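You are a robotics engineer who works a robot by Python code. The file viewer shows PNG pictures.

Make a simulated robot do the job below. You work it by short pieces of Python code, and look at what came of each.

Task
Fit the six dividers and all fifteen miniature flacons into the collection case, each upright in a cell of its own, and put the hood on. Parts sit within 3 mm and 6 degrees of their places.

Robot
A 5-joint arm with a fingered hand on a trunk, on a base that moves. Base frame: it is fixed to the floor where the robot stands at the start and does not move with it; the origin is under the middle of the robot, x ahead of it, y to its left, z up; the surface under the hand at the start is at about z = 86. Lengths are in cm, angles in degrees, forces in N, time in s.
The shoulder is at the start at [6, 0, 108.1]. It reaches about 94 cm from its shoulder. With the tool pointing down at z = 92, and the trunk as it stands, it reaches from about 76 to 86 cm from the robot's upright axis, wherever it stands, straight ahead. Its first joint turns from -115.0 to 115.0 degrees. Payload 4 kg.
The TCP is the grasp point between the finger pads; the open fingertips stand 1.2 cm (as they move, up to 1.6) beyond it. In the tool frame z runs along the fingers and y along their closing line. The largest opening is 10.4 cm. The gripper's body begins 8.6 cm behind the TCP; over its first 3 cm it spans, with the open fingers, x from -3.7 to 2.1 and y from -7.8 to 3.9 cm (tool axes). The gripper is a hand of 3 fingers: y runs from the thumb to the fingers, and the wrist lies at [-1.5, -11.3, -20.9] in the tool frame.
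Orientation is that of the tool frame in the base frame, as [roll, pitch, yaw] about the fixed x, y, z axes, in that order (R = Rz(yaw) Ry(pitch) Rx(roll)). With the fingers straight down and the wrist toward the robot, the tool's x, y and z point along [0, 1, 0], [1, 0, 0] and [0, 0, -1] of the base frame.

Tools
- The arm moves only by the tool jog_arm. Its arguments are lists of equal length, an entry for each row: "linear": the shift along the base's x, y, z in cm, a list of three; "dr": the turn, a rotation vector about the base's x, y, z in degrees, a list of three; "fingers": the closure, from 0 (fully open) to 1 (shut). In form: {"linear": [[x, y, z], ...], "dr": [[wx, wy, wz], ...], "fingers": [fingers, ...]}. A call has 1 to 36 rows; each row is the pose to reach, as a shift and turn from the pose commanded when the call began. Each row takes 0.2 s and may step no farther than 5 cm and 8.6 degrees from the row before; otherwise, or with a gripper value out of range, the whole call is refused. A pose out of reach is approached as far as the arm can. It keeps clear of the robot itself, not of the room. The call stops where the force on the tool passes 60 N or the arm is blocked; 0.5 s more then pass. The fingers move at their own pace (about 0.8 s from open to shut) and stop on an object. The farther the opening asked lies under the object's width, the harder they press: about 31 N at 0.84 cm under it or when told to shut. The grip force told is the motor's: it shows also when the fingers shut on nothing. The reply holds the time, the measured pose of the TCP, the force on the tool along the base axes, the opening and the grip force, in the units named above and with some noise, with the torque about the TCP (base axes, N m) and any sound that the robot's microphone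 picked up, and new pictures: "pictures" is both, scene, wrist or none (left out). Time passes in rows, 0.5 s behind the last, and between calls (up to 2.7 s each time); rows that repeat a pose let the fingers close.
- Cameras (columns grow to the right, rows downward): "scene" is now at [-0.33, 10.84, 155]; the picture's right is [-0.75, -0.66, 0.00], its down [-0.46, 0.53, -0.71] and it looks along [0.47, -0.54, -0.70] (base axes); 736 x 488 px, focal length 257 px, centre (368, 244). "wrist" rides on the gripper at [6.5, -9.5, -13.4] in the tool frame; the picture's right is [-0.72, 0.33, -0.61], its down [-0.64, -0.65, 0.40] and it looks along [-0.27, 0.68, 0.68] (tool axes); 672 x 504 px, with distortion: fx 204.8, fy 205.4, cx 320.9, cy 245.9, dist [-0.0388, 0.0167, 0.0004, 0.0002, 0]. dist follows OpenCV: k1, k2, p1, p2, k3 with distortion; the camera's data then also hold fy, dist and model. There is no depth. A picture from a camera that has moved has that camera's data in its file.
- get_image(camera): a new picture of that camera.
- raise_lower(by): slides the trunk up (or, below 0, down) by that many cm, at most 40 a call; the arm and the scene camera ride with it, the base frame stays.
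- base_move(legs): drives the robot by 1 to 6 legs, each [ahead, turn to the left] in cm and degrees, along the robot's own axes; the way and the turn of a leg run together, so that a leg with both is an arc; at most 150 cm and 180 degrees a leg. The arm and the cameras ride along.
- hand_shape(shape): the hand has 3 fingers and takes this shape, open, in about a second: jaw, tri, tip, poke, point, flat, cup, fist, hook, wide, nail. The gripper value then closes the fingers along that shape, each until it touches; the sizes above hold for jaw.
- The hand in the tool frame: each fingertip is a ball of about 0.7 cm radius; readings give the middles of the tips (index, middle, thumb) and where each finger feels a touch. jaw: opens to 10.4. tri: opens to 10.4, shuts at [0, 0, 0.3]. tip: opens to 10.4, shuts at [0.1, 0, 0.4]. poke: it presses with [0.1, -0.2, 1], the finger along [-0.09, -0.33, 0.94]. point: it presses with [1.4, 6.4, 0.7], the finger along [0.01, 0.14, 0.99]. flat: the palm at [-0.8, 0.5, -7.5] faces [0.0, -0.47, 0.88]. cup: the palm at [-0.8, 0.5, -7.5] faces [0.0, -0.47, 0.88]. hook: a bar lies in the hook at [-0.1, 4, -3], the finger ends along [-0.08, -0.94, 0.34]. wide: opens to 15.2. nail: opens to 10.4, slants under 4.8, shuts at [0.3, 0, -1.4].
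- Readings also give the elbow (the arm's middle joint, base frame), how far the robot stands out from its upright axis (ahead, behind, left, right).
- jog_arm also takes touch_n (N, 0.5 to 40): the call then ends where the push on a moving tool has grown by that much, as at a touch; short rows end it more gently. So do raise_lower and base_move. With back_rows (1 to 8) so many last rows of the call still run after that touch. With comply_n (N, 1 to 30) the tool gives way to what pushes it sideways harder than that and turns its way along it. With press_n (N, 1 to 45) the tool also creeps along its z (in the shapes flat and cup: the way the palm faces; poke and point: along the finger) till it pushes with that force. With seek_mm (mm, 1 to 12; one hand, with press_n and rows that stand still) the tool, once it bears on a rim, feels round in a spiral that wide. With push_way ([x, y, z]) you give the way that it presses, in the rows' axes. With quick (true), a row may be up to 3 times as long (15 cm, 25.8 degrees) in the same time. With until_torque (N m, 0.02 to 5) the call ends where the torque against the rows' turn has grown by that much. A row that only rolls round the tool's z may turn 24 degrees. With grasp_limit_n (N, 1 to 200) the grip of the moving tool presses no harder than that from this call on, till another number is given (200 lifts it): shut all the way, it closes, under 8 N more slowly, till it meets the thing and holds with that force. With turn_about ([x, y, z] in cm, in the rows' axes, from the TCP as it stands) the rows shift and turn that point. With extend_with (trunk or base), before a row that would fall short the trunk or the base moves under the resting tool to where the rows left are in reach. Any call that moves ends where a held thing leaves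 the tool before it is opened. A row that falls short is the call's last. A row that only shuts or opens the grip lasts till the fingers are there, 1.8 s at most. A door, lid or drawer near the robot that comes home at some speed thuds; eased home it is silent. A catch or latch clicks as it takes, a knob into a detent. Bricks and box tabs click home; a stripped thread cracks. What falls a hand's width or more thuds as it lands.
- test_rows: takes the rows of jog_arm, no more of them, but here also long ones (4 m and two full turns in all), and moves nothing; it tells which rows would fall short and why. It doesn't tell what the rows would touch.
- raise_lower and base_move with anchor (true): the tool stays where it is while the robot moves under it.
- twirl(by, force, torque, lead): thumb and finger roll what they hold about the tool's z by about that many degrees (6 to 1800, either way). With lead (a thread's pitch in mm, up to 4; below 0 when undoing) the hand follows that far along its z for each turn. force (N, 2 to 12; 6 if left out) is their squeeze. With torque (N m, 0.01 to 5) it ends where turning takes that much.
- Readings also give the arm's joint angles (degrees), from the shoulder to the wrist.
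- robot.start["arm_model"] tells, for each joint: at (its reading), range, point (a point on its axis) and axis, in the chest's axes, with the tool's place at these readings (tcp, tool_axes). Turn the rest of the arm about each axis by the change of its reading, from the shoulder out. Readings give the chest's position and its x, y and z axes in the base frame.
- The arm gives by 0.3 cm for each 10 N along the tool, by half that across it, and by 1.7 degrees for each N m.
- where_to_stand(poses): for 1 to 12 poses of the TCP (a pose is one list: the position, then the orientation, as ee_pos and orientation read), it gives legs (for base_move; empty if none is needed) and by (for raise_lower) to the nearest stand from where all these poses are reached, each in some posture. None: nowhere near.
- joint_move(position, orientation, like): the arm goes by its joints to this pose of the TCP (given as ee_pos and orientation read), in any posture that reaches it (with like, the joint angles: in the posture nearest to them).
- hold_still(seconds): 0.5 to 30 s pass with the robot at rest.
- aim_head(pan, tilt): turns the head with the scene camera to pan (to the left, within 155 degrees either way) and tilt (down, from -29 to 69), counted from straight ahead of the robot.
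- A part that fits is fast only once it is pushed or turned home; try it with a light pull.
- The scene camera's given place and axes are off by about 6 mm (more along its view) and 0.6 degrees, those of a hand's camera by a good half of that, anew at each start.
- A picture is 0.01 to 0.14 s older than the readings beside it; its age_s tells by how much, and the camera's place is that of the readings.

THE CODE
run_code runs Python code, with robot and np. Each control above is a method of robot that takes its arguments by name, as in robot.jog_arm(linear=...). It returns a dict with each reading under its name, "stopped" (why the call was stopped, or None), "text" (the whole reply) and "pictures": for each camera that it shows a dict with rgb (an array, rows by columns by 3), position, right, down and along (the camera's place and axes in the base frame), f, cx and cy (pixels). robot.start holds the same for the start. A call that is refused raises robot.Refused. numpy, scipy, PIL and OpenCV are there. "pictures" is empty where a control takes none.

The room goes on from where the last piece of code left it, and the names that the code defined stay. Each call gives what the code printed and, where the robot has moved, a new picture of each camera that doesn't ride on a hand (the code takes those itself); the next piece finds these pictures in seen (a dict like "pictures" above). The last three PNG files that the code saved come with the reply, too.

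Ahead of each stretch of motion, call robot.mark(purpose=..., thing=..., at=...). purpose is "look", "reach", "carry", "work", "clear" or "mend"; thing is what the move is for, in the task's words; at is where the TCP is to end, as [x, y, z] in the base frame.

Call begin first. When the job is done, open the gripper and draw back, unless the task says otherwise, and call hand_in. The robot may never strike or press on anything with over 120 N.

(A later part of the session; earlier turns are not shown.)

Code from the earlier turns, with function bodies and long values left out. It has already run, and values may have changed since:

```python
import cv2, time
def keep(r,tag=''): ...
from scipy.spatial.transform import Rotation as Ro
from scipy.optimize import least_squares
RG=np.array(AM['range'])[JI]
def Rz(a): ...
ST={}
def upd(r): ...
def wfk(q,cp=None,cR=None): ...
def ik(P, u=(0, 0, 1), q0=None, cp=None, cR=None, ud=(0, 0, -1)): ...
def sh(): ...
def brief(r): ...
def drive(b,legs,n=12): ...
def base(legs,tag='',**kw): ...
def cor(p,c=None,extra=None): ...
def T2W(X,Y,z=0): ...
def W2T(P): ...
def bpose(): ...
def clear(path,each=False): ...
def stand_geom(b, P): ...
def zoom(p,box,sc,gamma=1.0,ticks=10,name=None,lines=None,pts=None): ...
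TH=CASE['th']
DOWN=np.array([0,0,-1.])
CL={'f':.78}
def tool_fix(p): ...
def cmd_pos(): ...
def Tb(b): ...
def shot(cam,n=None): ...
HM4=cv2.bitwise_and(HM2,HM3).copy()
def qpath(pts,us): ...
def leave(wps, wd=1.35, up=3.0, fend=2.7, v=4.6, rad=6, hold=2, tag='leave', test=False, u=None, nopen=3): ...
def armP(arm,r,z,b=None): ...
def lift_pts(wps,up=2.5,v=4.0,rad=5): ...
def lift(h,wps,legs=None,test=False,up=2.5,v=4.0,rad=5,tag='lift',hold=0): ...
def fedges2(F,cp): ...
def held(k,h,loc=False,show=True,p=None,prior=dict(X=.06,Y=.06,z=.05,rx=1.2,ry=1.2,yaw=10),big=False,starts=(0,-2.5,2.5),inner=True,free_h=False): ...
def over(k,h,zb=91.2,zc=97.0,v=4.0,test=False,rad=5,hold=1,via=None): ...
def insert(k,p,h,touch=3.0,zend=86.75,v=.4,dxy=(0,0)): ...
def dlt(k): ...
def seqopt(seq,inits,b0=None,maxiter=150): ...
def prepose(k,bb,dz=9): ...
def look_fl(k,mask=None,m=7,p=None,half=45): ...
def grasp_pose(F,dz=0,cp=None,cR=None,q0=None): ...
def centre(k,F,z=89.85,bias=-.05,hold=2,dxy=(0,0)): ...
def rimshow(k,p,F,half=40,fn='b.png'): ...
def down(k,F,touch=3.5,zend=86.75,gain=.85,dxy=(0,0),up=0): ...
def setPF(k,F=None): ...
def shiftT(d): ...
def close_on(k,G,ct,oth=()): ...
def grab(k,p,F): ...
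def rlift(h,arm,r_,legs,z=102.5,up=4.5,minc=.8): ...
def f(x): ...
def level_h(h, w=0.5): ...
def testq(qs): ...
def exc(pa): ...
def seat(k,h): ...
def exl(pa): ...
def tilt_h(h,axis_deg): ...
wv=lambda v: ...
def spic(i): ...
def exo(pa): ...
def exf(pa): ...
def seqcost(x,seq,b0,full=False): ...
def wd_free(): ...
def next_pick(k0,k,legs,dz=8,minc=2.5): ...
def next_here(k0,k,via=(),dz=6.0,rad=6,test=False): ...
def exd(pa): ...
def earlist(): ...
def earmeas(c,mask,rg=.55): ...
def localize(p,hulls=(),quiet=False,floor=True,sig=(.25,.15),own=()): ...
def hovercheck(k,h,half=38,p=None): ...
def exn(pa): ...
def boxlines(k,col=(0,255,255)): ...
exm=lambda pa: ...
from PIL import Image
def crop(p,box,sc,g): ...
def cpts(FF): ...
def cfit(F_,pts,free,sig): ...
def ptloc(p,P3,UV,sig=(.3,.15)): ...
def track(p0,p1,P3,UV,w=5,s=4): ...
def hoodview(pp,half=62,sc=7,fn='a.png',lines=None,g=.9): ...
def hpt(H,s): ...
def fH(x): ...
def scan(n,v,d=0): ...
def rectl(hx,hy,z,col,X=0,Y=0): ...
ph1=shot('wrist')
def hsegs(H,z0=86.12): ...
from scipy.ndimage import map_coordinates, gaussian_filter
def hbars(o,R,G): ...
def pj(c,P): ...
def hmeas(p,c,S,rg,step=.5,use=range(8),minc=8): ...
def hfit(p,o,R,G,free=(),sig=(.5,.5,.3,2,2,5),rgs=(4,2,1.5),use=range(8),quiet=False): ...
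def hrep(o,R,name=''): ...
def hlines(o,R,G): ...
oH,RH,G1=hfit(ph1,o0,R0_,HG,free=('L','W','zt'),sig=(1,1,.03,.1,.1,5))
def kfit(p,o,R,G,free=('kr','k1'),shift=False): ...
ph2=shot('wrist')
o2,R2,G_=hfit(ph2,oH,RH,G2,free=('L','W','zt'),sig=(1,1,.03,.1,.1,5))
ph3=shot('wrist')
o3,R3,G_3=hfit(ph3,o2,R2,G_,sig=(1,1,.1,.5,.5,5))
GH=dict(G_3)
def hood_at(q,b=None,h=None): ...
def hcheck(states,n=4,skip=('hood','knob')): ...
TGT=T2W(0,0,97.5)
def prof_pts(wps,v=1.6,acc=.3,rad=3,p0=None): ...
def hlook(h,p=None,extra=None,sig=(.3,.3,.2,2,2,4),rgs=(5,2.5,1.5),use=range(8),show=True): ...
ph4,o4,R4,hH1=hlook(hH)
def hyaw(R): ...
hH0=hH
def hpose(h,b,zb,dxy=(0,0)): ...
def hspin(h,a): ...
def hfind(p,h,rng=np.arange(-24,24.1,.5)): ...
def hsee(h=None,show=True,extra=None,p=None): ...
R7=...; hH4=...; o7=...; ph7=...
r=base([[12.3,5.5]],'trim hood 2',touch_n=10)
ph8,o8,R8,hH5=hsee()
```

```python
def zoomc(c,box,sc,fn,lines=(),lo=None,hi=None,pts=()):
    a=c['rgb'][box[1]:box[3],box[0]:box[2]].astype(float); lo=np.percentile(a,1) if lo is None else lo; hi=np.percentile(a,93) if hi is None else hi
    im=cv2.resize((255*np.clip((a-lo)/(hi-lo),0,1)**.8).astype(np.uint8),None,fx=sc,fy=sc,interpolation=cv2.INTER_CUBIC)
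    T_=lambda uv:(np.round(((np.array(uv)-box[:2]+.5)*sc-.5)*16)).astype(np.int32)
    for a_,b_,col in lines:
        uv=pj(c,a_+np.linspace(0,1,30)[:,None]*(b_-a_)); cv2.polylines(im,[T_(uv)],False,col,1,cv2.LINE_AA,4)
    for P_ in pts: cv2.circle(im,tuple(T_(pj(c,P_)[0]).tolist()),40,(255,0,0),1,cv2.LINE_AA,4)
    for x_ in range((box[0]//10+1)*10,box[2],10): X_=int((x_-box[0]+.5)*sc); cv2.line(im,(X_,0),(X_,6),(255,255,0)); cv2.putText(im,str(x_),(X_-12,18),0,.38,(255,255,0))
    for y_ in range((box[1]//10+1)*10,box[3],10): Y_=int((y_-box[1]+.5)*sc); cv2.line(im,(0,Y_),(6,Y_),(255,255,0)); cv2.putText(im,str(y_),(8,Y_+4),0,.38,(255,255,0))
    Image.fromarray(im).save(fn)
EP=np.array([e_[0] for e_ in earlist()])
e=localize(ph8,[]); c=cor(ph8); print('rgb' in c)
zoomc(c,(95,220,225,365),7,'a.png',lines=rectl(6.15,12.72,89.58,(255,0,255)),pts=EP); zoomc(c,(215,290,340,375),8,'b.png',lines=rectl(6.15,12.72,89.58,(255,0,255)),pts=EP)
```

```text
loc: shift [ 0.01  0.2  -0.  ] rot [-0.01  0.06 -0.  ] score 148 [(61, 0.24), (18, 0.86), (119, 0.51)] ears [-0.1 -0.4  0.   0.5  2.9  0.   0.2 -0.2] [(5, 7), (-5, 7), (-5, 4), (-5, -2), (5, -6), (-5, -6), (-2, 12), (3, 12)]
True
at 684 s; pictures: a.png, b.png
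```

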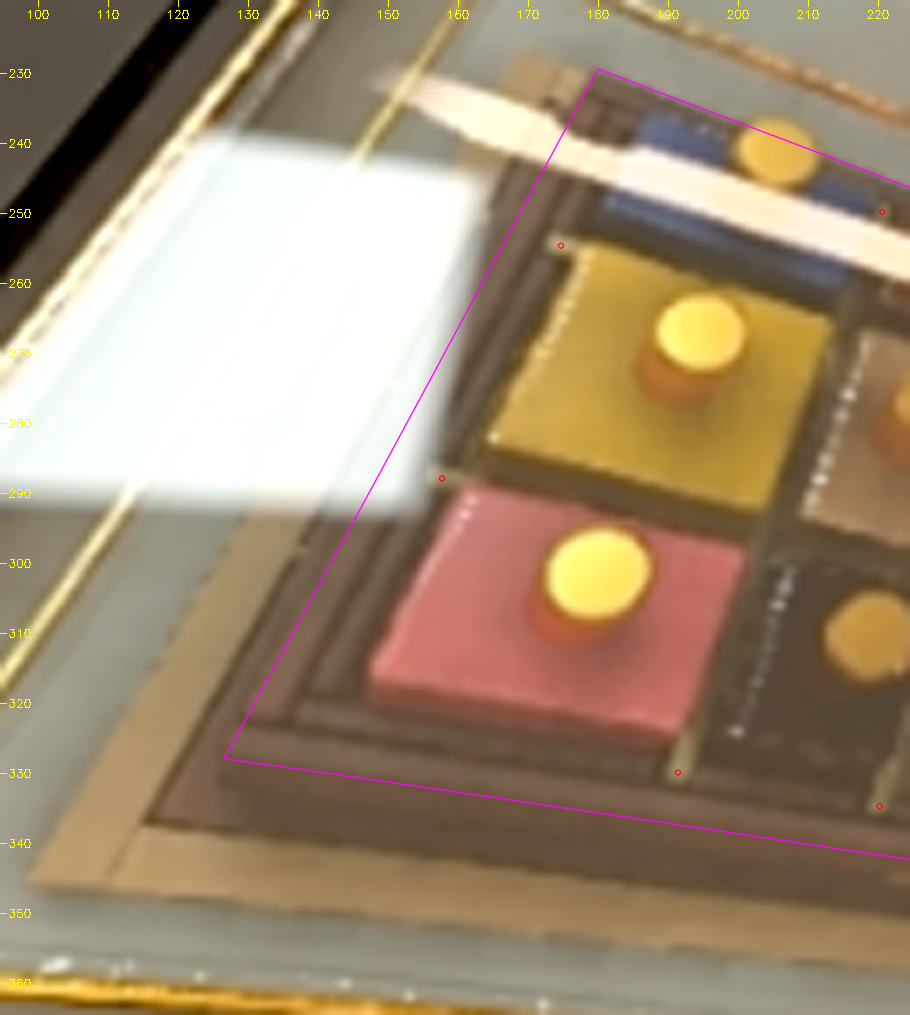

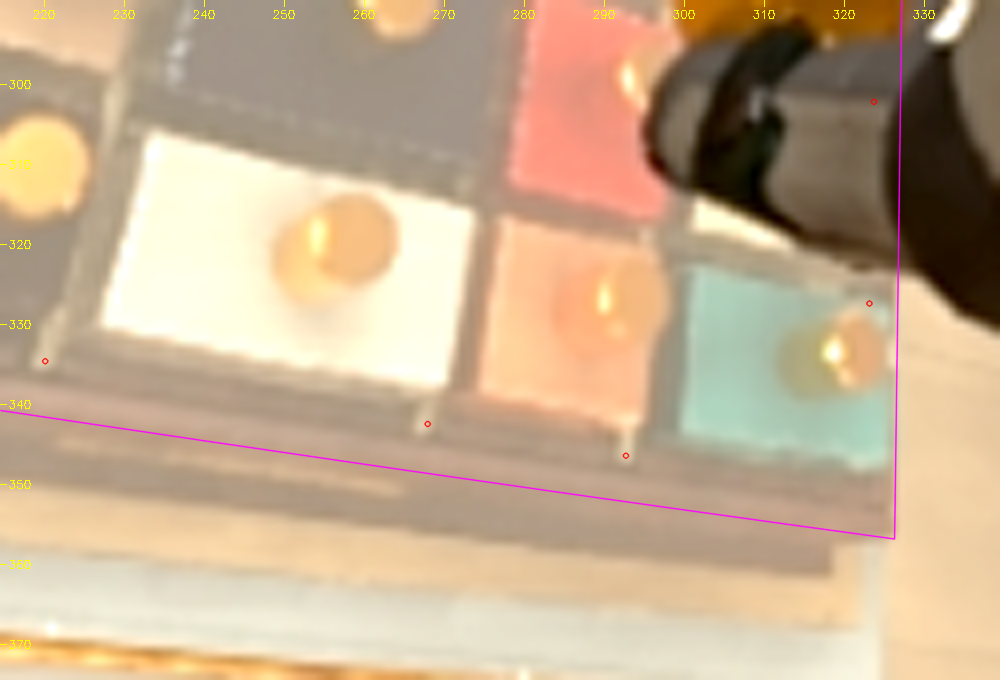

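```python
def aim_hood(p,h,zb,wy=6,dxy=(0,0),tilt=(0,0),yaw=0,quiet=False):
    tp,tR=tool_fix(p); dp=tp-p['tp']; M=tR@p['tR'].T; T=T2W(dxy[0],dxy[1],zb)
    def f(q,full=False):
        P,R=wfk(q); Rh=M@R@h[1]; o=P+dp+M@R@h[0]; ye=hyaw(Rh)+90-yaw; tl=np.degrees(Rz(-TH)@Rh[:,2])[:2]
        return (ye,tl,o,Rh) if full else np.r_[(o-T)*100,ye*wy,(tl-tilt)*[.7,1.4]]
    q=least_squares(f,np.clip(ST['q'],RG[:,0]+.01,RG[:,1]-.01),bounds=(RG[:,0],RG[:,1])).x; P,R=wfk(q); ye,tl,o,Rh=f(q,True)
    if not quiet: print('aim',W2T(P).round(2),q.round(1),'left: yaw %.2f tilt'%ye,tl.round(2),'corner z',hcorners(o,Rh)[:,2].round(2))
    return P,R
IN=(12.9,6.3)
def hcorners(o,R,z=0): return W2T(np.array([o+R@[sx*IN[0],sy*IN[1],z] for sx,sy in((-1,-1),(1,-1),(1,1),(-1,1))]))
def hroom(o,R):
    C=hcorners(o,R); print('   corners (X gap, Y gap, z):',[('%+d%+d'%(np.sign(x),np.sign(y)),round(abs(x)-6.13,2),round(abs(y)-12.7,2),round(z,2)) for x,y,z in C.tolist()])
def soft_go(p,P,R,via=(),v=1.2,acc=.3,rad=2,hold=3,tag='',extra=(),turn=.7,nmin=3,**kw):
    pts,t=prof_pts([w-p['tp'] for w in via]+[P-p['tp']],v,acc,rad,p0=np.zeros(3))
    if len(pts)<nmin: t=(1-np.cos(np.pi*np.arange(1,nmin+1)/nmin))/2; pts=t[:,None]*(P-p['tp'])
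    q=ST['q']; u0=p['tR'].T@DOWN; u1=R.T@DOWN; q,e=ik(p['tp'],u0,q); R0=wfk(q)[1]; lin=[]; dr=[]
    pts=list(pts)+[P-p['tp']+np.array(e_) for e_ in extra]; t=list(np.clip(t/turn,0,1))+[1]*len(extra)
    for d,k_ in zip(pts,t):
        q,e=ik(p['tp']+d,u0+k_*(u1-u0),q); lin.append(np.round(d,3).tolist()); dr.append(np.degrees(Ro.from_matrix(wfk(q)[1]@R0.T).as_rotvec()).round(3).tolist())
    lin+=[lin[-1]]*hold; dr+=[dr[-1]]*hold
    r=robot.jog_arm(linear=lin,dr=dr,fingers=[float(CL['f'])]*len(lin),**kw); upd(r); keep(r,tag); brief(r); print(len(lin),'rows',r['fingertips']); return r
def hcheck2(h,show=True):
    p=shot('wrist'); p['mask']=HM4; p['extra']=np.zeros(6); localize(p,[]); e=p['extra']
    p,o,R,h2=hsee(h,show=False,extra=e,p=p); hroom(o,R); print('cmd',W2T(cmd_pos()),'meas',W2T(ST['p']))
    if show:
        c=cor(p); ln=rectl(6.15,12.72,89.58,(255,0,255))+hlines(o,R,GH)[:4]
        zoomc(c,(10,185,230,400),4.5,'a.png',lines=ln,pts=EP); zoomc(c,(200,230,400,410),5,'b.png',lines=ln,pts=EP)
    return p,o,R,h2
_,o8,R8,hH5=hlook(hH5,p=ph8,show=False)
P,R=aim_hood(ph8,hH5,90.7,wy=3)
r=soft_go(ph8,P,R,via=[P+[0,0,4.3]],v=1.2,acc=.25,rad=2,hold=3,tag='over hood',grasp_limit_n=12,turn=.55,touch_n=4)
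ph9,o9,R9,hH6=hcheck2(hH5)
```

```text
bars [(25, -0.02), (8, 0.06), (32, 0.01), (15, 0.13), (38, 0.04), (2, -0.16), (29, 0.02), (21, -0.05)] mad 0.08
hood bottom [-3.26  0.85 96.41] knob [ -3.06   1.02 103.71] yaw -90.81 tilt X 1.59 Y 1.38
   in hand: knob [-0.13  0.13  0.27] turn from the pick [ 1.54 -1.39 -0.3 ]
aim [ 0.18  0.15 98.41] [-62.2  15.9 118.1   7.2  -0.8] left: yaw -0.21 tilt [2.03 1.31] corner z [90.63 91.22 90.77 90.18]
STOP: None time_s 687.7 | ee_pos [18.87, -55.18, 98.39] | orientation [178.0, 0.3, 63.3] | wrist_force [-0.8, 0.1, -2.7] | ft_torque [-0.01, -0.02, 0.0] | width 1.03 | grip_force 11.8 | joint angles [-62.3, 15.7, 0.0, 118.5, 0.0, 6.8, -0.4] | robot x, y, heading [-29.15, -26.52, -89.2] | chest position [-29.09, -26.4, 109.27]
  >> mean force: [0.05, -0.16, -2.84]
  >> touch: [[0.44, 0.86, 0.34], [-0.77, 0.69, 0.26], [0.13, -1.24, 0.45]]
  >> joints allow a turn about the tool's z of: [0.0, 0.0]
14 rows [[0.76, 1.16, 0.42], [-1.07, 1.0, 0.37], [0.14, -1.69, 0.33]]
loc: shift [-0.02  0.05 -0.14] rot [-0.08 -0.08 -0.04] score 162 [(73, 0.27), (42, 0.17), (150, 0.5)] ears [-1.1 -1.   0.   0.  -0.2  0.1] [(-5, 7), (-5, 4), (-5, -2), (-5, -6), (-2, 12), (3, 12)]
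  bars [(0, None), (3, -0.09), (17, -0.09), (14, -0.02), (1, 0.02), (13, 0.04), (28, 0.04), (22, 0.02)] mad 0.08
hood bottom [ 0.32  0.15 90.5 ] knob [ 0.12  0.14 97.8 ] yaw -92.01 tilt X -1.55 Y -0.04
   in hand: knob [-0.18 -0.04  0.31] turn from the pick [-0.95  0.93  1.38]
   corners (X gap, Y gap, z): [('-1+1', -0.61, 0.56, 90.35), ('-1-1', 0.3, -0.18, 90.31), ('+1-1', 0.03, 0.26, 90.65), ('+1+1', 0.93, 0.12, 90.69)]
cmd [ 0.14  0.2  98.33] meas [ 0.25  0.26 98.39]
at 688 s; pictures: scene, a.png, b.png
```

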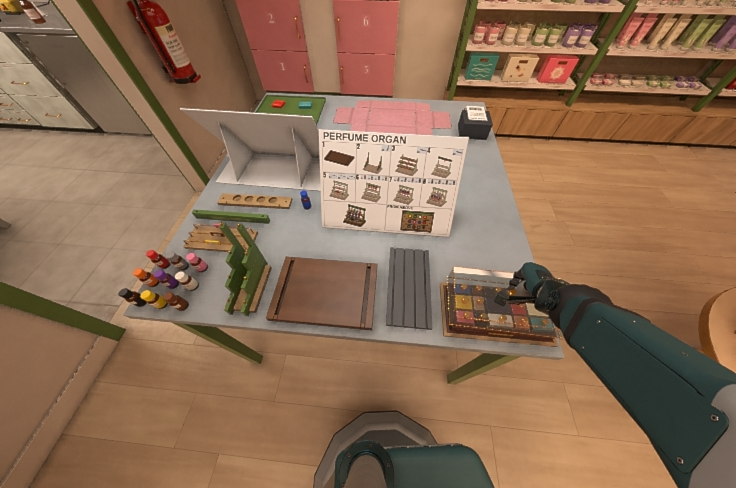

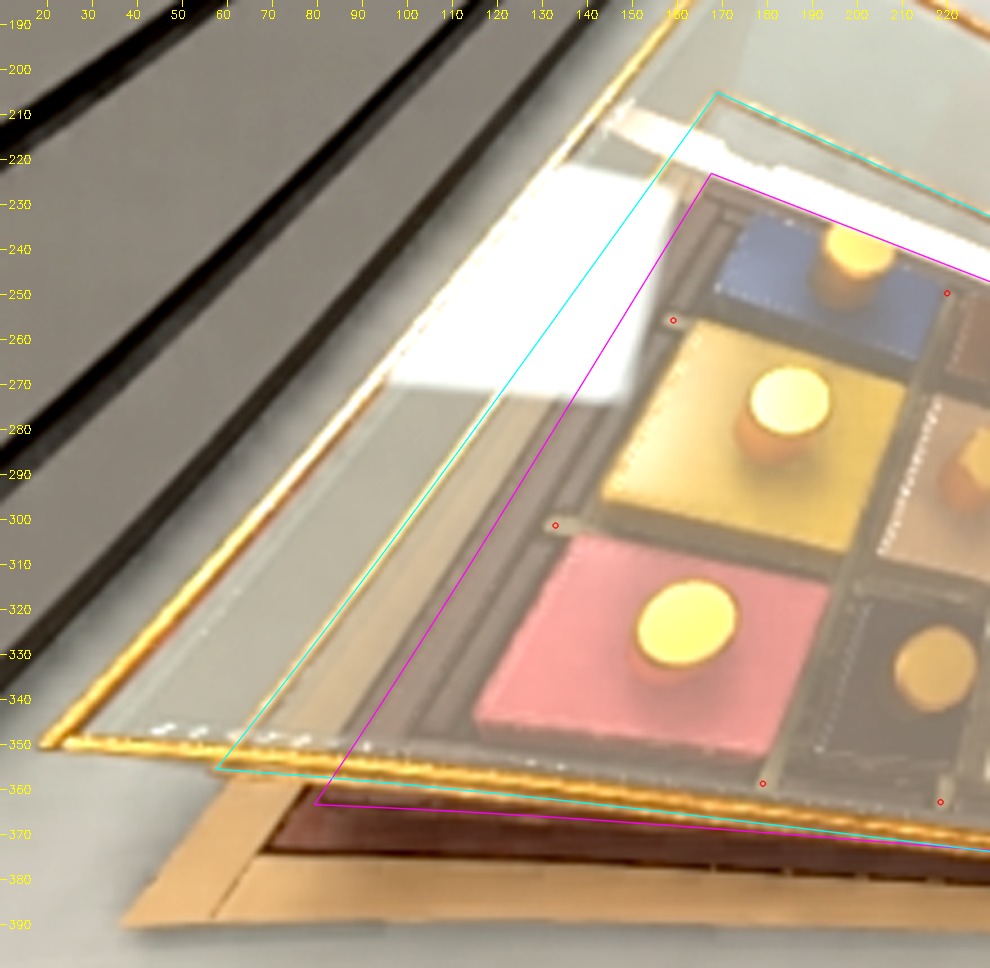

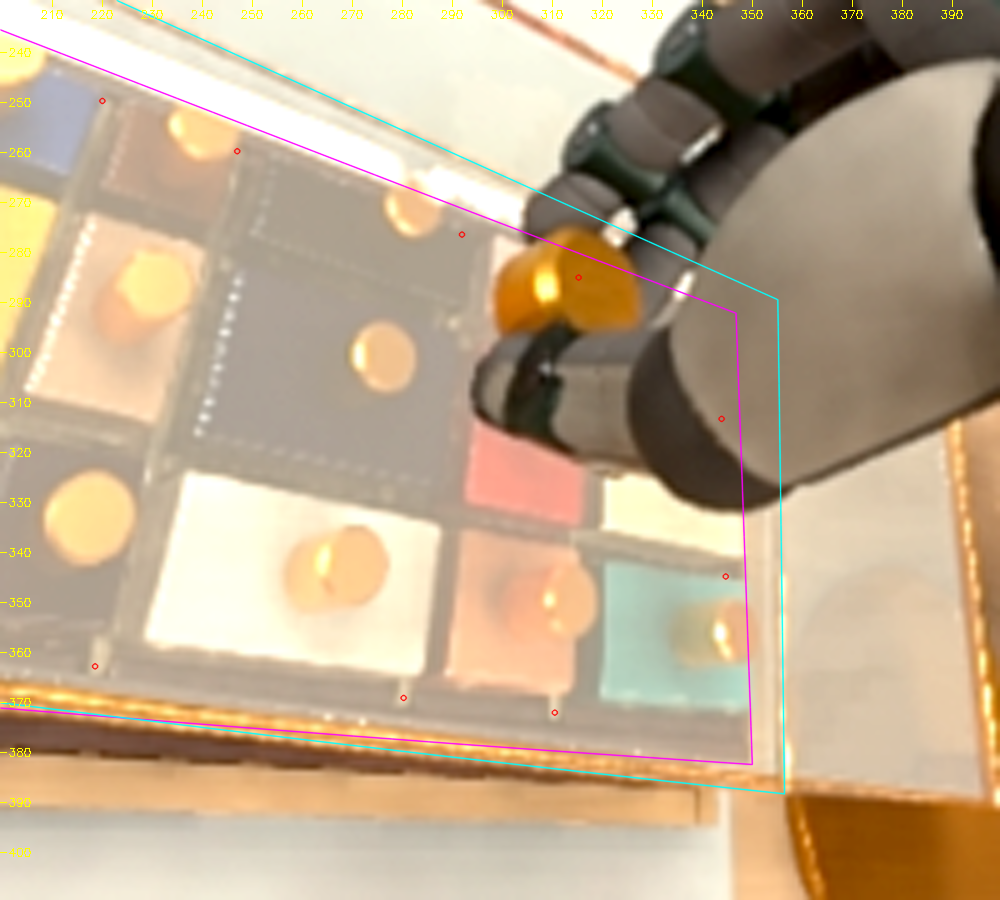

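```python
c=cor(ph9); ln=rectl(6.15,12.72,89.58,(255,0,255))+hlines(o9,R9,GH)[:8]
zoomc(c,(12,325,112,385),10,'a.png',lines=ln,lo=20,hi=255); zoomc(c,(300,355,410,405),9,'b.png',lines=ln,lo=20,hi=255); zoomc(c,(12,325,112,385),10,'c.png',lo=20,hi=255)
for wy in (3,6): aim_hood(ph9,hH6,90.2,wy=wy)
print(hpose(hH6,None,90)[::3])
```

```text
aim [ 0.21  0.21 98.07] [-62.4  16.7 116.7   9.5  -2.8] left: yaw -0.08 tilt [0.79 0.53] corner z [90.17 90.41 90.23 89.99]
aim [ 0.21  0.21 98.07] [-62.4  16.7 116.7   9.5  -2.8] left: yaw -0.02 tilt [0.83 0.56] corner z [90.17 90.42 90.23 89.98]
(array([-62.24,  16.73, 117.65,   7.86,  -1.58]), np.float64(-1.1482169557961015))
at 688 s; pictures: a.png, b.png, c.png
```

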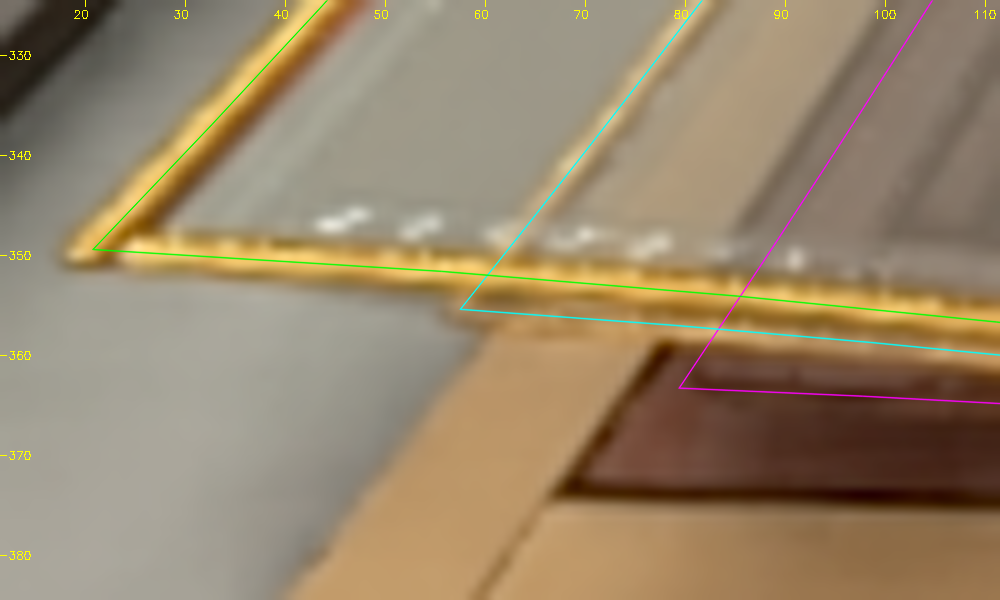

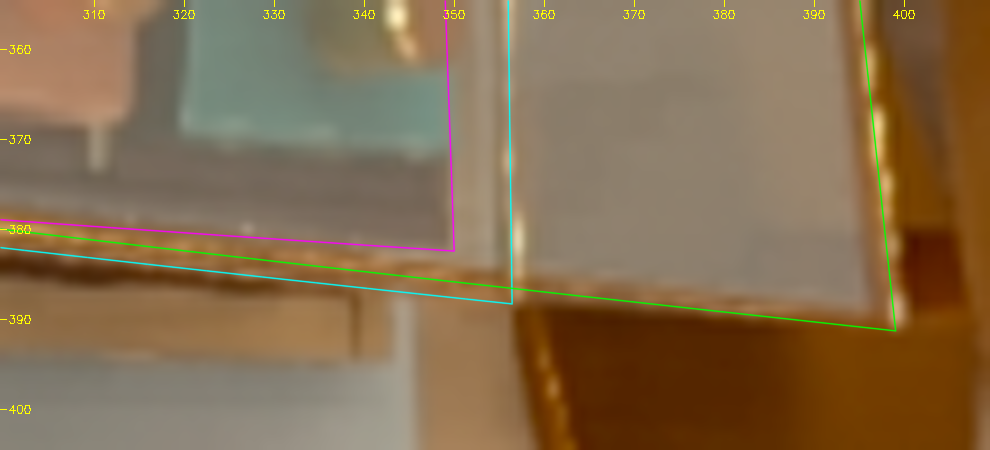

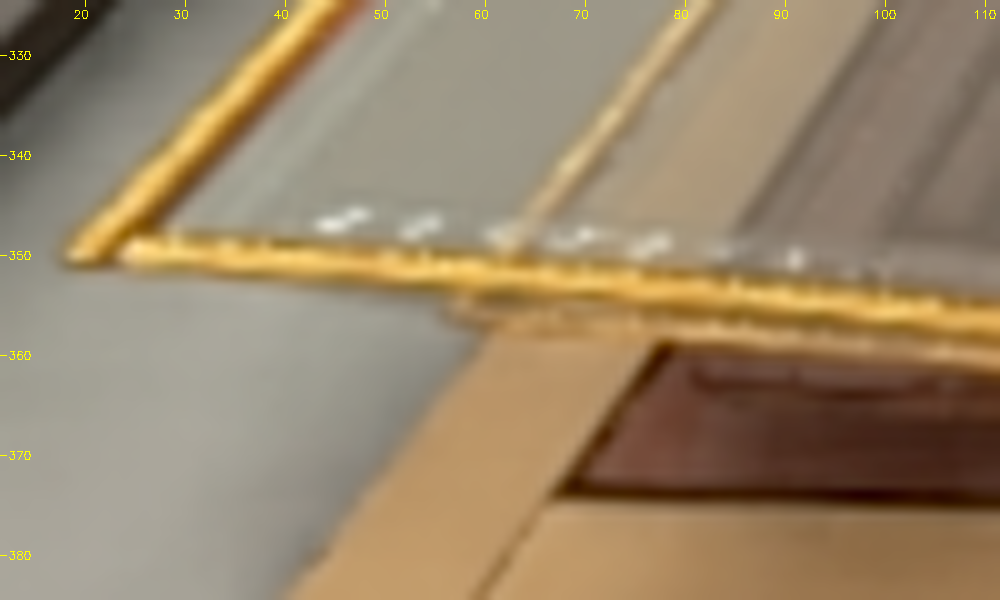

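```python
def hedge(p,c,S,rg,o,R,G,step=.5,bars=(4,5,6,7),minc=6):
    # inner edge of the top bars (gold against the hazy glass)
    Y=p['yel']; M=[]; cen=pj(c,o+R@[0,0,G['zt']])[0]; dense=[pj(c,a+np.linspace(0,1,200)[:,None]*(b-a)) for a,b in S]
    for i in bars:
        a,b=S[i]; L=np.linalg.norm(b-a); ts=np.arange(.7,L-.7,step)/L; P3_=a+ts[:,None]*(b-a); uv=pj(c,P3_); d=pj(c,P3_+.002*(b-a))-uv; d/=np.linalg.norm(d,axis=1)[:,None]; n=np.c_[-d[:,1],d[:,0]]
        n*=np.sign(((cen-uv)*n).sum(1))[:,None]; ray=P3_-c['position']; w=np.cross(ray,b-a); w/=np.linalg.norm(w,axis=1)[:,None]; sc=np.abs(((pj(c,P3_+.1*w)-uv)*n).sum(1))/.1
        oth=np.concatenate([x for j,x in enumerate(dense) if j!=i])
        for t,x,dd,nn,s_ in zip(ts,uv,d,n,sc):
            if not(8<x[0]<663 and 8<x[1]<495) or not HM4[int(round(x[1]+3*nn[1])),int(round(x[0]+3*nn[0]))] or not HM4[int(x[1]),int(x[0])]: continue
            if np.linalg.norm(oth-(x+nn*(G['br']*s_+2.2)),axis=1).min()<3.2: continue
            s=G['br']*s_+np.arange(-rg-1.5,rg+1.51,.25); P_=x+s[:,None,None]*nn+np.arange(-2,2.1)[None,:,None]*dd
            pr=map_coordinates(Y,[P_[...,1],P_[...,0]],order=1).mean(1); k=4; g=pr[:-2*k]-pr[2*k:]; s2=s[k:-k]; j=int(g.argmax())
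            if j in(0,len(g)-1) or g[j]<minc: continue
            den=g[j-1]-2*g[j]+g[j+1]; off=s2[j]+(.125*(g[j-1]-g[j+1])/den if den<0 else 0)
            M.append((i,t,*(x+off*nn),*nn,s_))
    return np.array(M).reshape(-1,7)
def hfit(p,o,R,G,free=(),sig=(.5,.5,.3,2,2,5),rgs=(4,2,1.5),use=range(8),quiet=False):
    c=cor(p); G=dict(G); piv=np.array([0,0,7.5]); o0,R0=o.copy(),R.copy(); x=np.zeros(6+len(free)); G0=dict(G)
    def ap(x):
        R_=Ro.from_rotvec(np.radians(x[3:6])).as_matrix()@R0; return o0+R0@piv+x[:3]-R_@piv,R_,dict(G0,**{k:G0[k]+v for k,v in zip(free,x[6:])})
    for rg in rgs:
        S_=hbars(*ap(x)); M1=hmeas(p,c,S_,rg,use=use).reshape(-1,6); M2=hedge(p,c,S_,rg,*ap(x)); M=np.r_[np.c_[M1,np.zeros(len(M1))],M2]; I_=M[:,0].astype(int); E_=M[:,6]>0
        def f(x,raw_=False):
            a=ap(x); S=np.array(hbars(*a)); g=((pj(c,S[I_,0]+M[:,1:2]*(S[I_,1]-S[I_,0]))-M[:,2:4])*M[:,4:6]).sum(1)+E_*(a[2]['br']*M[:,6]+a[2]['bo'])
            if raw_: return g
            sc=.25*rg; return np.r_[np.sign(g)*np.sqrt(np.log1p((g/sc)**2))*sc/.6,x[:6]/np.array(sig),x[6:]/.5]
        o_=least_squares(f,x); x=o_.x
    g=f(x,True); hfit.M=M; hfit.sd=np.sqrt(np.diag(np.linalg.inv(o_.jac.T@o_.jac)))
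    if not quiet: print('  ridge',[(int(m.sum()),round(float(np.median(g[m])),2)) if m.any() else 0 for m in [(I_==i)&~E_ for i in range(8)]],'edge',[(int(m.sum()),round(float(np.median(g[m])),2)) if m.any() else 0 for m in [(I_==i)&E_ for i in range(4,8)]],'mad %.2f'%np.median(np.abs(g)))
    return ap(x)
GHold=dict(GH); GN=dict(L=13.02,W=6.455,zb=.5,zt=6.4,kr=1.05,k0=7.05,k1=8.35,br=.11,bo=0.)
def resc(p,o,R,k=.974):
    cpos=cor(p)['position']; ob=cpos+k*(o+R@[0,0,.12]-cpos); return ob-R@[0,0,.5]
for nm,pp,oo,RR in (('1',ph1,oH,RH),('2',ph2,o2,R2),('3',ph3,o3,R3),('4',ph4,o4,R4),('7',ph7,o7,R7),('8',ph8,o8,R8)):
    o_,R_,G_n=hfit(pp,resc(pp,oo,RR,.981 if nm=='1' else .974),RR,GN,free=('W','zt','br','bo'),sig=(1,1,1,2,2,5),rgs=(2.5,1.5,1.5)); hrep(o_,R_,nm); print('     ',{k:round(float(G_n[k]),3) for k in('W','zt','br','bo')})
```

```text
ridge [0, (10, -0.17), (36, -0.03), (24, 0.11), (7, 0.33), (10, -0.02), (31, -0.09), (24, -0.05)] edge [(47, 0.04), (10, -0.13), (32, -0.09), (24, 0.04)] mad 0.10
1 bottom [42.18 -1.36 86.19] knob [42.17 -1.38 93.49] yaw -7.83 tilt X -0.08 Y -0.18
      {'W': 6.476, 'zt': 6.384, 'br': 0.028, 'bo': 1.233}
  ridge [0, (10, -0.02), (31, -0.03), (24, 0.1), (11, 0.35), (14, -0.12), (27, -0.08), (24, -0.05)] edge [(44, 0.05), (13, -0.12), (25, -0.14), (24, 0.01)] mad 0.12
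2 bottom [42.24 -1.46 86.13] knob [42.21 -1.43 93.43] yaw -7.85 tilt X -0.18 Y 0.25
      {'W': 6.505, 'zt': 6.385, 'br': 0.02, 'bo': 1.348}
  ridge [0, (11, -0.03), (31, -0.03), (24, 0.1), (14, 0.28), (13, -0.09), (27, -0.05), (24, -0.06)] edge [(44, 0.08), (13, -0.1), (27, -0.14), (24, -0.0)] mad 0.11
3 bottom [42.25 -1.39 86.05] knob [42.23 -1.38 93.35] yaw -7.83 tilt X -0.13 Y 0.05
      {'W': 6.491, 'zt': 6.38, 'br': 0.017, 'bo': 1.407}
  ridge [(19, 0.04), (12, -0.02), (30, -0.04), (24, 0.06), (39, 0.05), (15, -0.08), (26, -0.07), (24, -0.06)] edge [(48, 0.05), (14, -0.1), (26, -0.1), (24, -0.02)] mad 0.08
4 bottom [35.87 -2.67 96.39] knob [ 35.72  -2.7  103.69] yaw -4.91 tilt X -1.15 Y -0.19
      {'W': 6.486, 'zt': 6.404, 'br': 0.014, 'bo': 1.473}
  ridge [(14, -0.09), (7, -0.01), (24, -0.03), (13, 0.16), (42, 0.07), (7, -0.09), (27, -0.11), (20, -0.1)] edge [(48, 0.08), (12, -0.1), (27, -0.15), (22, 0.05)] mad 0.15
7 bottom [-6.79  9.08 96.43] knob [ -6.55   9.01 103.72] yaw -95.79 tilt X 1.85 Y -0.51
      {'W': 6.457, 'zt': 6.376, 'br': 0.032, 'bo': 1.144}
  ridge [(24, -0.02), (8, 0.04), (31, -0.03), (14, 0.11), (36, 0.08), (2, -0.22), (27, -0.07), (20, -0.1)] edge [(47, 0.09), (13, 0.14), (27, -0.17), (21, -0.02)] mad 0.11
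8 bottom [-3.45  1.09 96.56] knob [ -3.25   1.27 103.86] yaw -90.79 tilt X 1.56 Y 1.35
      {'W': 6.441, 'zt': 6.399, 'br': 0.027, 'bo': 1.203}
at 688 s; pictures: none, as the robot has not moved
```

```python
GH=dict(GN,W=6.47,zt=6.39,br=.025,bo=1.28)
def hlook(h,p=None,extra=None,sig=(.2,.2,.12,2,2,4),rgs=(4,2.5,1.5,1.5),use=range(8),show=True):
    p=shot('wrist') if p is None else p; p['mask']=HM4
    if extra is not None or 'extra' not in p: p['extra']=np.zeros(6) if extra is None else extra
    tp,tR=tool_fix(p); o,R,_=hfit(p,tp+tR@h[0],tR@h[1],GH,sig=sig,rgs=rgs,use=use); hrep(o,R,'hood'); h2=(tR.T@(o-tp),tR.T@R)
    print('   in hand: knob',(h2[0]+h2[1]@[0,0,7.45]).round(2),'turn from the pick',np.degrees(Ro.from_matrix(h2[1]@hH0[1].T).as_rotvec()).round(2),'sd',hfit.sd.round(2))
    if show: zoom(cor(p),(0,130,420,450),2.6,.8,20,'a.png',lines=hlines(o,R,GH))
    return p,o,R,h2
o3n,R3n,_=hfit(ph3,resc(ph3,o3,R3),R3,GH,sig=(1,1,1,2,2,5),rgs=(2.5,1.5,1.5)); hrep(o3n,R3n,'pick'); hH0=(ph3['tR'].T@(o3n-ph3['tp']),ph3['tR'].T@R3n); hH=hH0; print(hH0[0]+hH0[1]@[0,0,7.45])
tp,tR=tool_fix(ph9); h_=(tR.T@(resc(ph9,o9,R9)-tp),tR.T@R9)
_,o9,R9,hH6=hlook(h_,p=ph9,show=False); hroom(o9,R9)
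c=cor(ph9); ln=rectl(6.15,12.72,89.58,(255,0,255))+hlines(o9,R9,GH)
zoomc(c,(12,325,112,385),10,'a.png',lines=ln,lo=20,hi=255); zoomc(c,(300,355,410,405),9,'b.png',lines=ln,lo=20,hi=255); zoomc(c,(140,150,340,320),5,'c.png',lines=ln,lo=20,hi=255)
for wy in (3,6): aim_hood(ph9,hH6,90.2,wy=wy)
```

```text
ridge [0, (11, -0.08), (31, -0.05), (24, 0.13), (12, 0.31), (13, -0.03), (27, -0.09), (24, -0.01)] edge [(44, 0.06), (13, -0.21), (27, -0.16), (24, 0.0)] mad 0.13
pick bottom [42.25 -1.39 86.06] knob [42.23 -1.41 93.36] yaw -7.84 tilt X -0.12 Y -0.14
[-0.07 -0.22  0.13]
  ridge [0, (2, -0.19), (16, -0.2), (14, 0.01), (1, 0.12), (13, -0.15), (27, -0.03), (22, -0.02)] edge [(49, -0.01), (13, -0.09), (27, -0.18), (21, -0.01)] mad 0.15
hood bottom [ 0.15  0.4  90.63] knob [-0.01  0.4  97.93] yaw -91.92 tilt X -1.27 Y -0.05
   in hand: knob [ 0.01 -0.24  0.17] turn from the pick [-0.72  0.85  1.35] sd [0.01 0.01 0.01 0.11 0.13 0.04]
   corners (X gap, Y gap, z): [('-1+1', -0.42, 0.81, 90.51), ('-1-1', 0.45, -0.42, 90.47), ('+1-1', -0.12, 0.0, 90.75), ('+1+1', 0.75, 0.39, 90.79)]
aim [ 0.36 -0.03 97.94] [-62.2  17.1 116.4   9.2  -2.9] left: yaw -0.10 tilt [0.96 0.63] corner z [90.16 90.45 90.24 89.95]
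aim [ 0.37 -0.02 97.93] [-62.2  17.1 116.4   9.3  -2.9] left: yaw -0.02 tilt [1.01 0.67] corner z [90.16 90.46 90.24 89.94]
at 688 s; pictures: a.png, b.png, c.png
```

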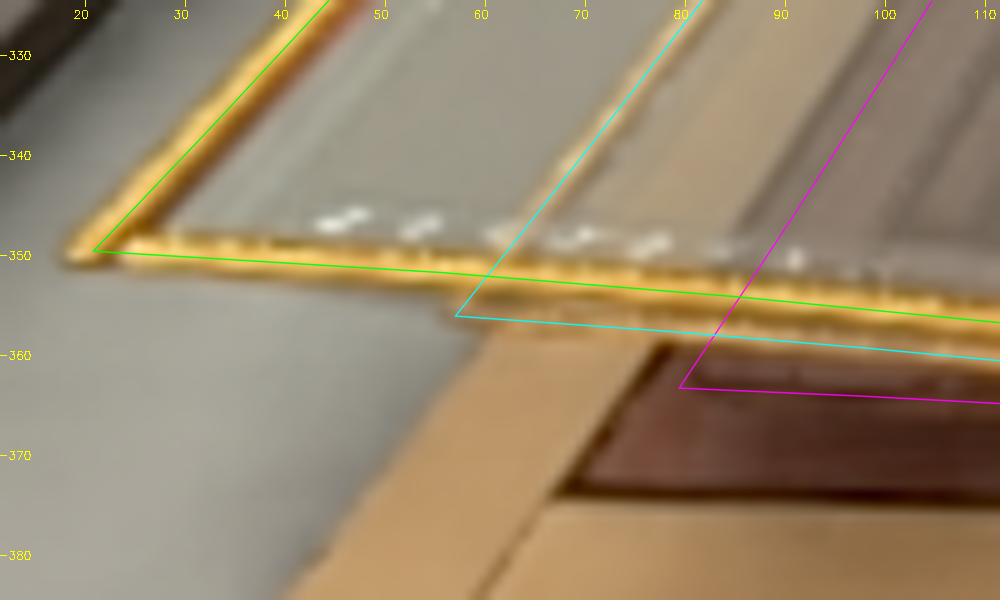

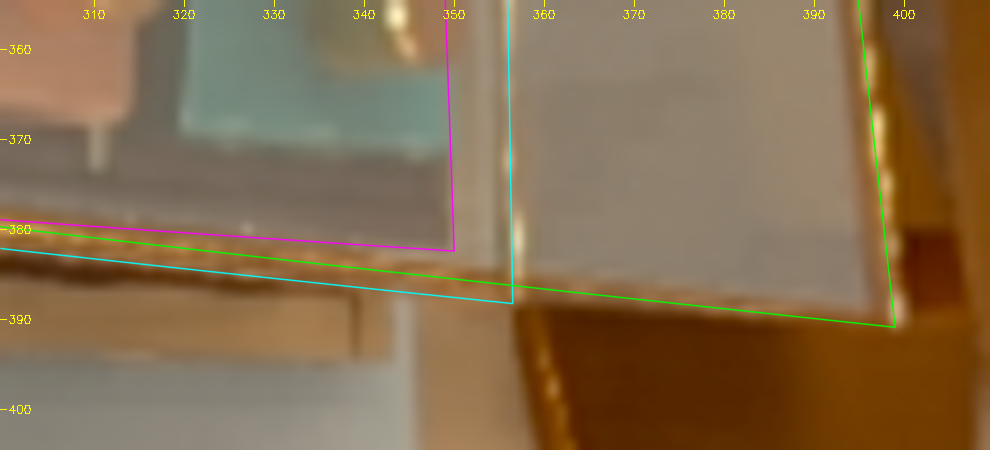

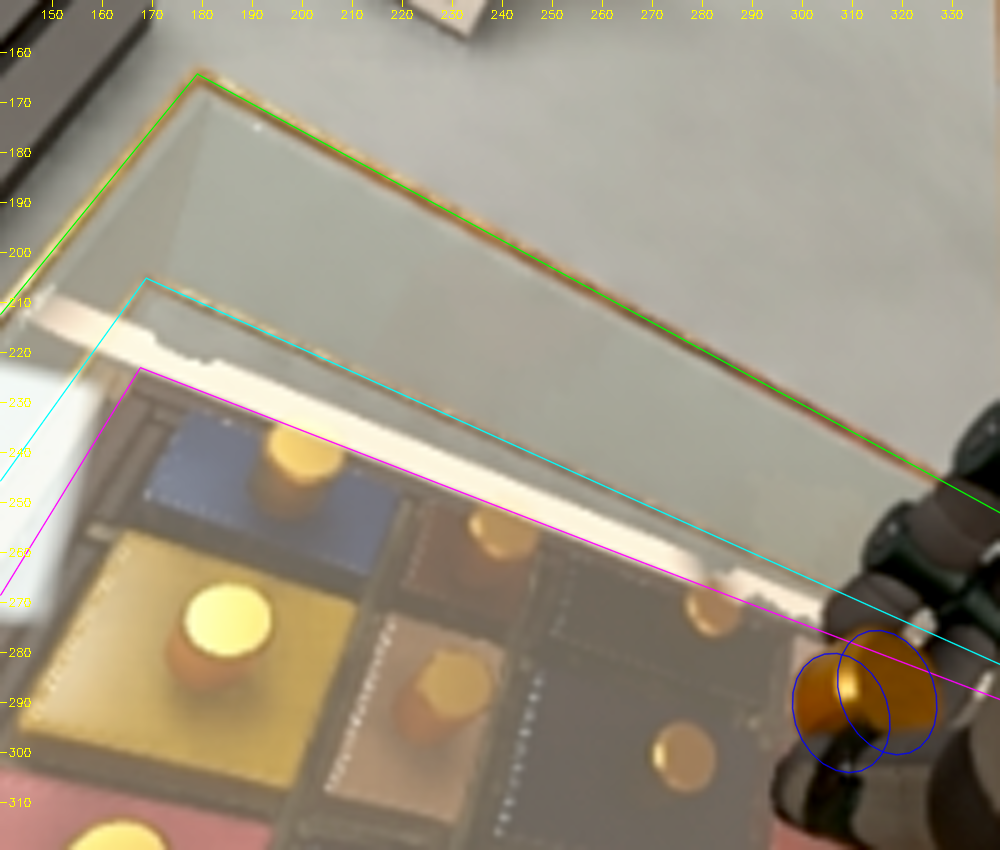

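```python
P,R=aim_hood(ph9,hH6,90.3,wy=6)
r=soft_go(ph9,P,R,v=.3,acc=.15,hold=3,nmin=5,turn=1,tag='trim hood',touch_n=3)
ph10,o10,R10,hH7=hcheck2(hH6)
```

```text
aim [ 0.37 -0.02 98.03] [-62.2  17.  116.3   9.4  -2.9] left: yaw -0.02 tilt [1.01 0.67] corner z [90.26 90.56 90.34 90.04]
STOP: None time_s 689.5 | ee_pos [19.0, -55.69, 98.06] | orientation [179.9, 1.5, 64.8] | wrist_force [0.4, -0.3, -2.9] | ft_torque [-0.04, 0.0, -0.01] | width 1.03 | grip_force 12.3 | joint angles [-62.1, 16.9, 0.0, 116.5, 0.0, 9.5, -2.6] | robot x, y, heading [-29.15, -26.52, -89.2] | chest position [-29.08, -26.41, 109.27]
  >> mean force: [0.07, 0.23, -2.83]
  >> touch: [[0.5, 0.94, 0.35], [-0.79, 0.61, 0.28], [0.13, -1.18, 0.32]]
  >> joints allow a turn about the tool's z of: [0.0, 0.0]
8 rows [[0.76, 1.16, 0.42], [-1.07, 1.0, 0.37], [0.14, -1.69, 0.33]]
loc: shift [0.07 0.05 0.03] rot [-0.12 -0.06  0.03] score 156 [(67, 0.26), (43, 0.13), (149, 0.51)] ears [-1.   2.8 -0.8  0.1  0.1 -0.2] [(-5, 7), (5, 4), (-5, 4), (-5, -2), (-5, -6), (-2, 12)]
  ridge [0, (4, 0.03), (17, -0.15), (12, -0.09), (2, 0.25), (12, -0.21), (27, -0.02), (20, -0.02)] edge [(48, -0.01), (13, -0.02), (26, -0.19), (22, -0.04)] mad 0.12
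hood bottom [-0.04 -0.1  90.36] knob [ 0.07 -0.02 97.66] yaw -90.47 tilt X 0.87 Y 0.61
   in hand: knob [ 0.01 -0.24  0.17] turn from the pick [-0.87  0.79  1.43] sd [0.01 0.01 0.01 0.11 0.13 0.04]
   corners (X gap, Y gap, z): [('-1+1', 0.1, 0.15, 90.31), ('-1-1', 0.31, 0.24, 90.59), ('+1-1', 0.03, 0.35, 90.4), ('+1+1', 0.24, 0.05, 90.12)]
cmd [ 0.29 -0.11 97.99] meas [ 0.44 -0.23 98.06]
at 690 s; pictures: scene, a.png, b.png
```

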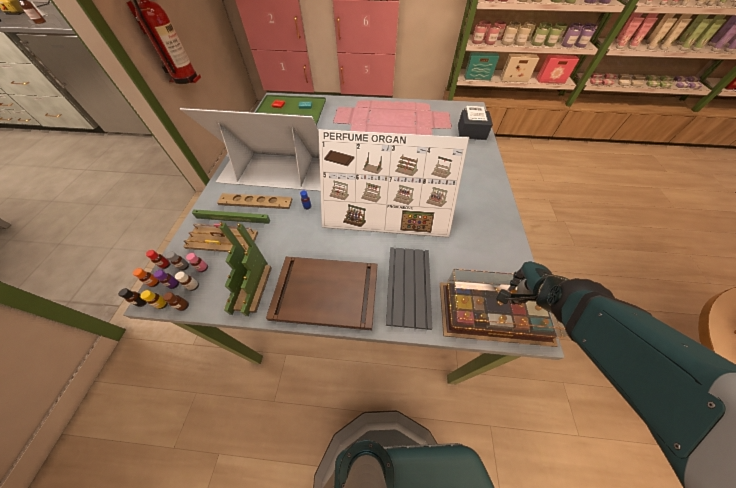

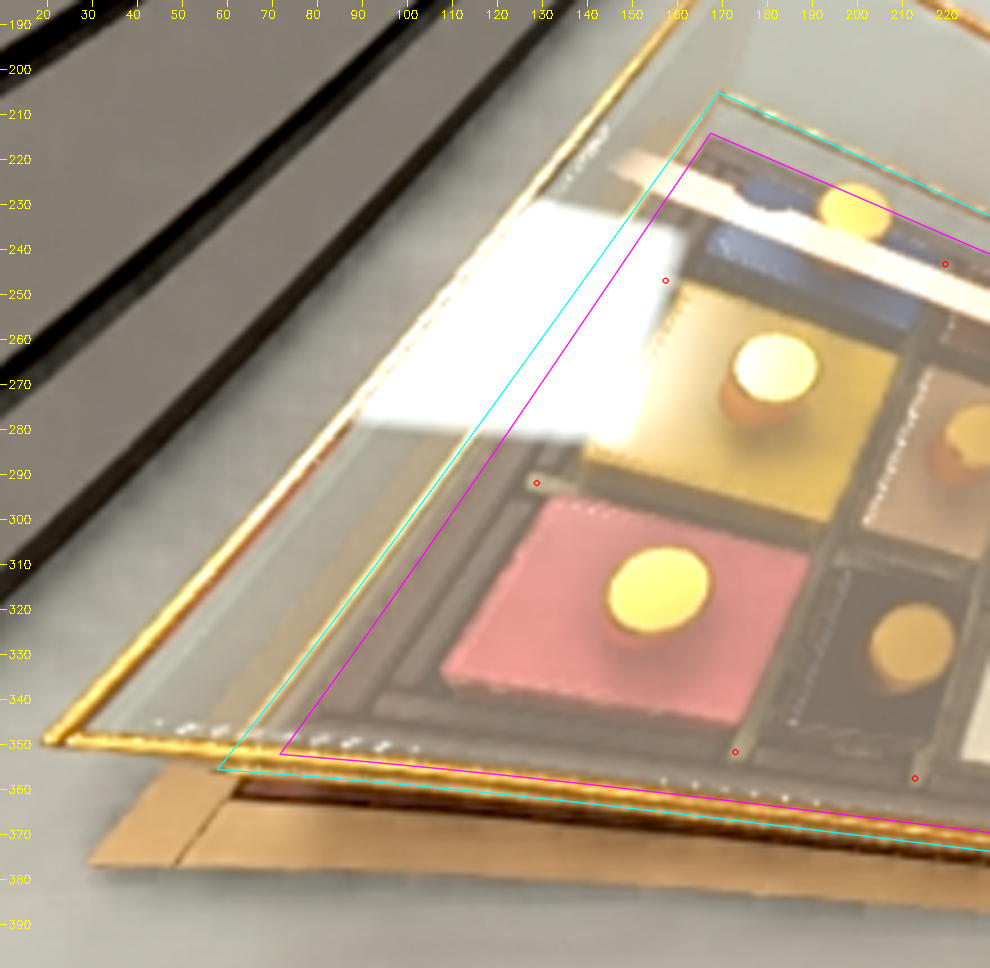

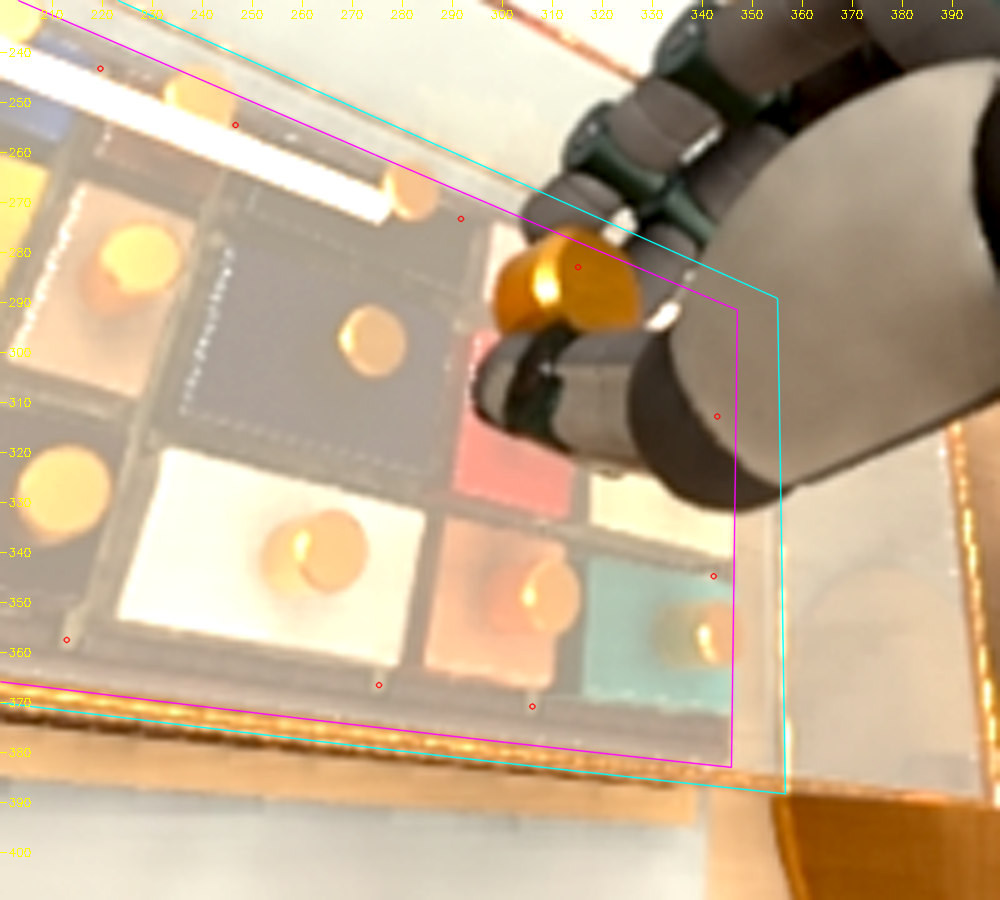

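```python
P,R=aim_hood(ph10,hH7,90.25,wy=6)
zs=[.0,.2,.4,.6,.85,1.15,1.5,1.9,2.3,2.65,2.95,3.2,3.4,3.55]
z0=ST['p'][2]
r=soft_go(ph10,P,R,v=.3,acc=.15,hold=0,nmin=2,turn=1,tag='lower hood',extra=[(0,0,-z) for z in zs],touch_n=3.0)
print('went',ST['p'][2]-z0)
ph11,o11,R11,hH8=hcheck2(hH7)
```

```text
aim [ 0.29 -0.01 97.8 ] [-62.2  17.2 116.5   9.3  -2.9] left: yaw -0.03 tilt [1.11 0.74] corner z [90.21 90.54 90.29 89.96]
STOP: stopped in row 16: the force on the tool changed by as much as was asked; the commanded pose now lies on the row's line, as far along as the tool got time_s 693.2 | ee_pos [18.99, -55.42, 94.78] | orientation [-179.6, 1.8, 65.2] | wrist_force [-1.4, 0.3, -2.3] | ft_torque [0.0, -0.02, -0.02] | width 1.06 | grip_force 12.4 | joint angles [-62.2, 20.6, 0.0, 117.3, 0.0, 5.6, -3.0] | robot x, y, heading [-29.15, -26.52, -89.2] | chest position [-29.1, -26.4, 109.27]
  >> touch: [[0.48, 0.86, 0.42], [-0.8, 0.55, 0.22], [0.12, -1.2, 0.4]]
  >> joints allow a turn about the tool's z of: [0.0, 0.0]
  >> stopped in row 16: the force on the tool changed by as much as was asked; the commanded pose now lies on the row's line, as far along as the tool got
16 rows [[0.76, 1.16, 0.42], [-1.15, 1.02, 0.39], [0.05, -1.76, 0.42]]
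went -3.280000000000001
loc: shift [ 0.03  0.05 -0.09] rot [-0.1  -0.06  0.01] score 153 [(60, 0.26), (51, 0.1), (138, 0.44)] ears [-1.4 -0.9 -0.   0.2 -2.8] [(-5, 7), (-5, 4), (-5, -2), (-5, -6), (-2, 12)]
  ridge [0, 0, 0, (11, 0.13), (1, 0.41), (10, 0.07), (26, -0.08), (21, -0.04)] edge [(48, 0.01), (12, -0.13), (27, -0.04), (22, 0.05)] mad 0.11
hood bottom [-0.04  0.07 87.18] knob [ 0.1   0.08 94.48] yaw -90.07 tilt X 1.09 Y 0.06
   in hand: knob [-0.01 -0.28  0.13] turn from the pick [-1.11  1.5   1.53] sd [0.01 0.01 0.02 0.12 0.19 0.04]
   corners (X gap, Y gap, z): [('-1+1', 0.19, 0.28, 87.28), ('-1-1', 0.23, 0.12, 87.31), ('+1-1', 0.11, 0.14, 87.07), ('+1+1', 0.15, 0.26, 87.04)]
cmd [ 0.39  0.06 94.91] meas [ 0.4   0.03 94.78]
at 693 s; pictures: scene, a.png, b.png
```

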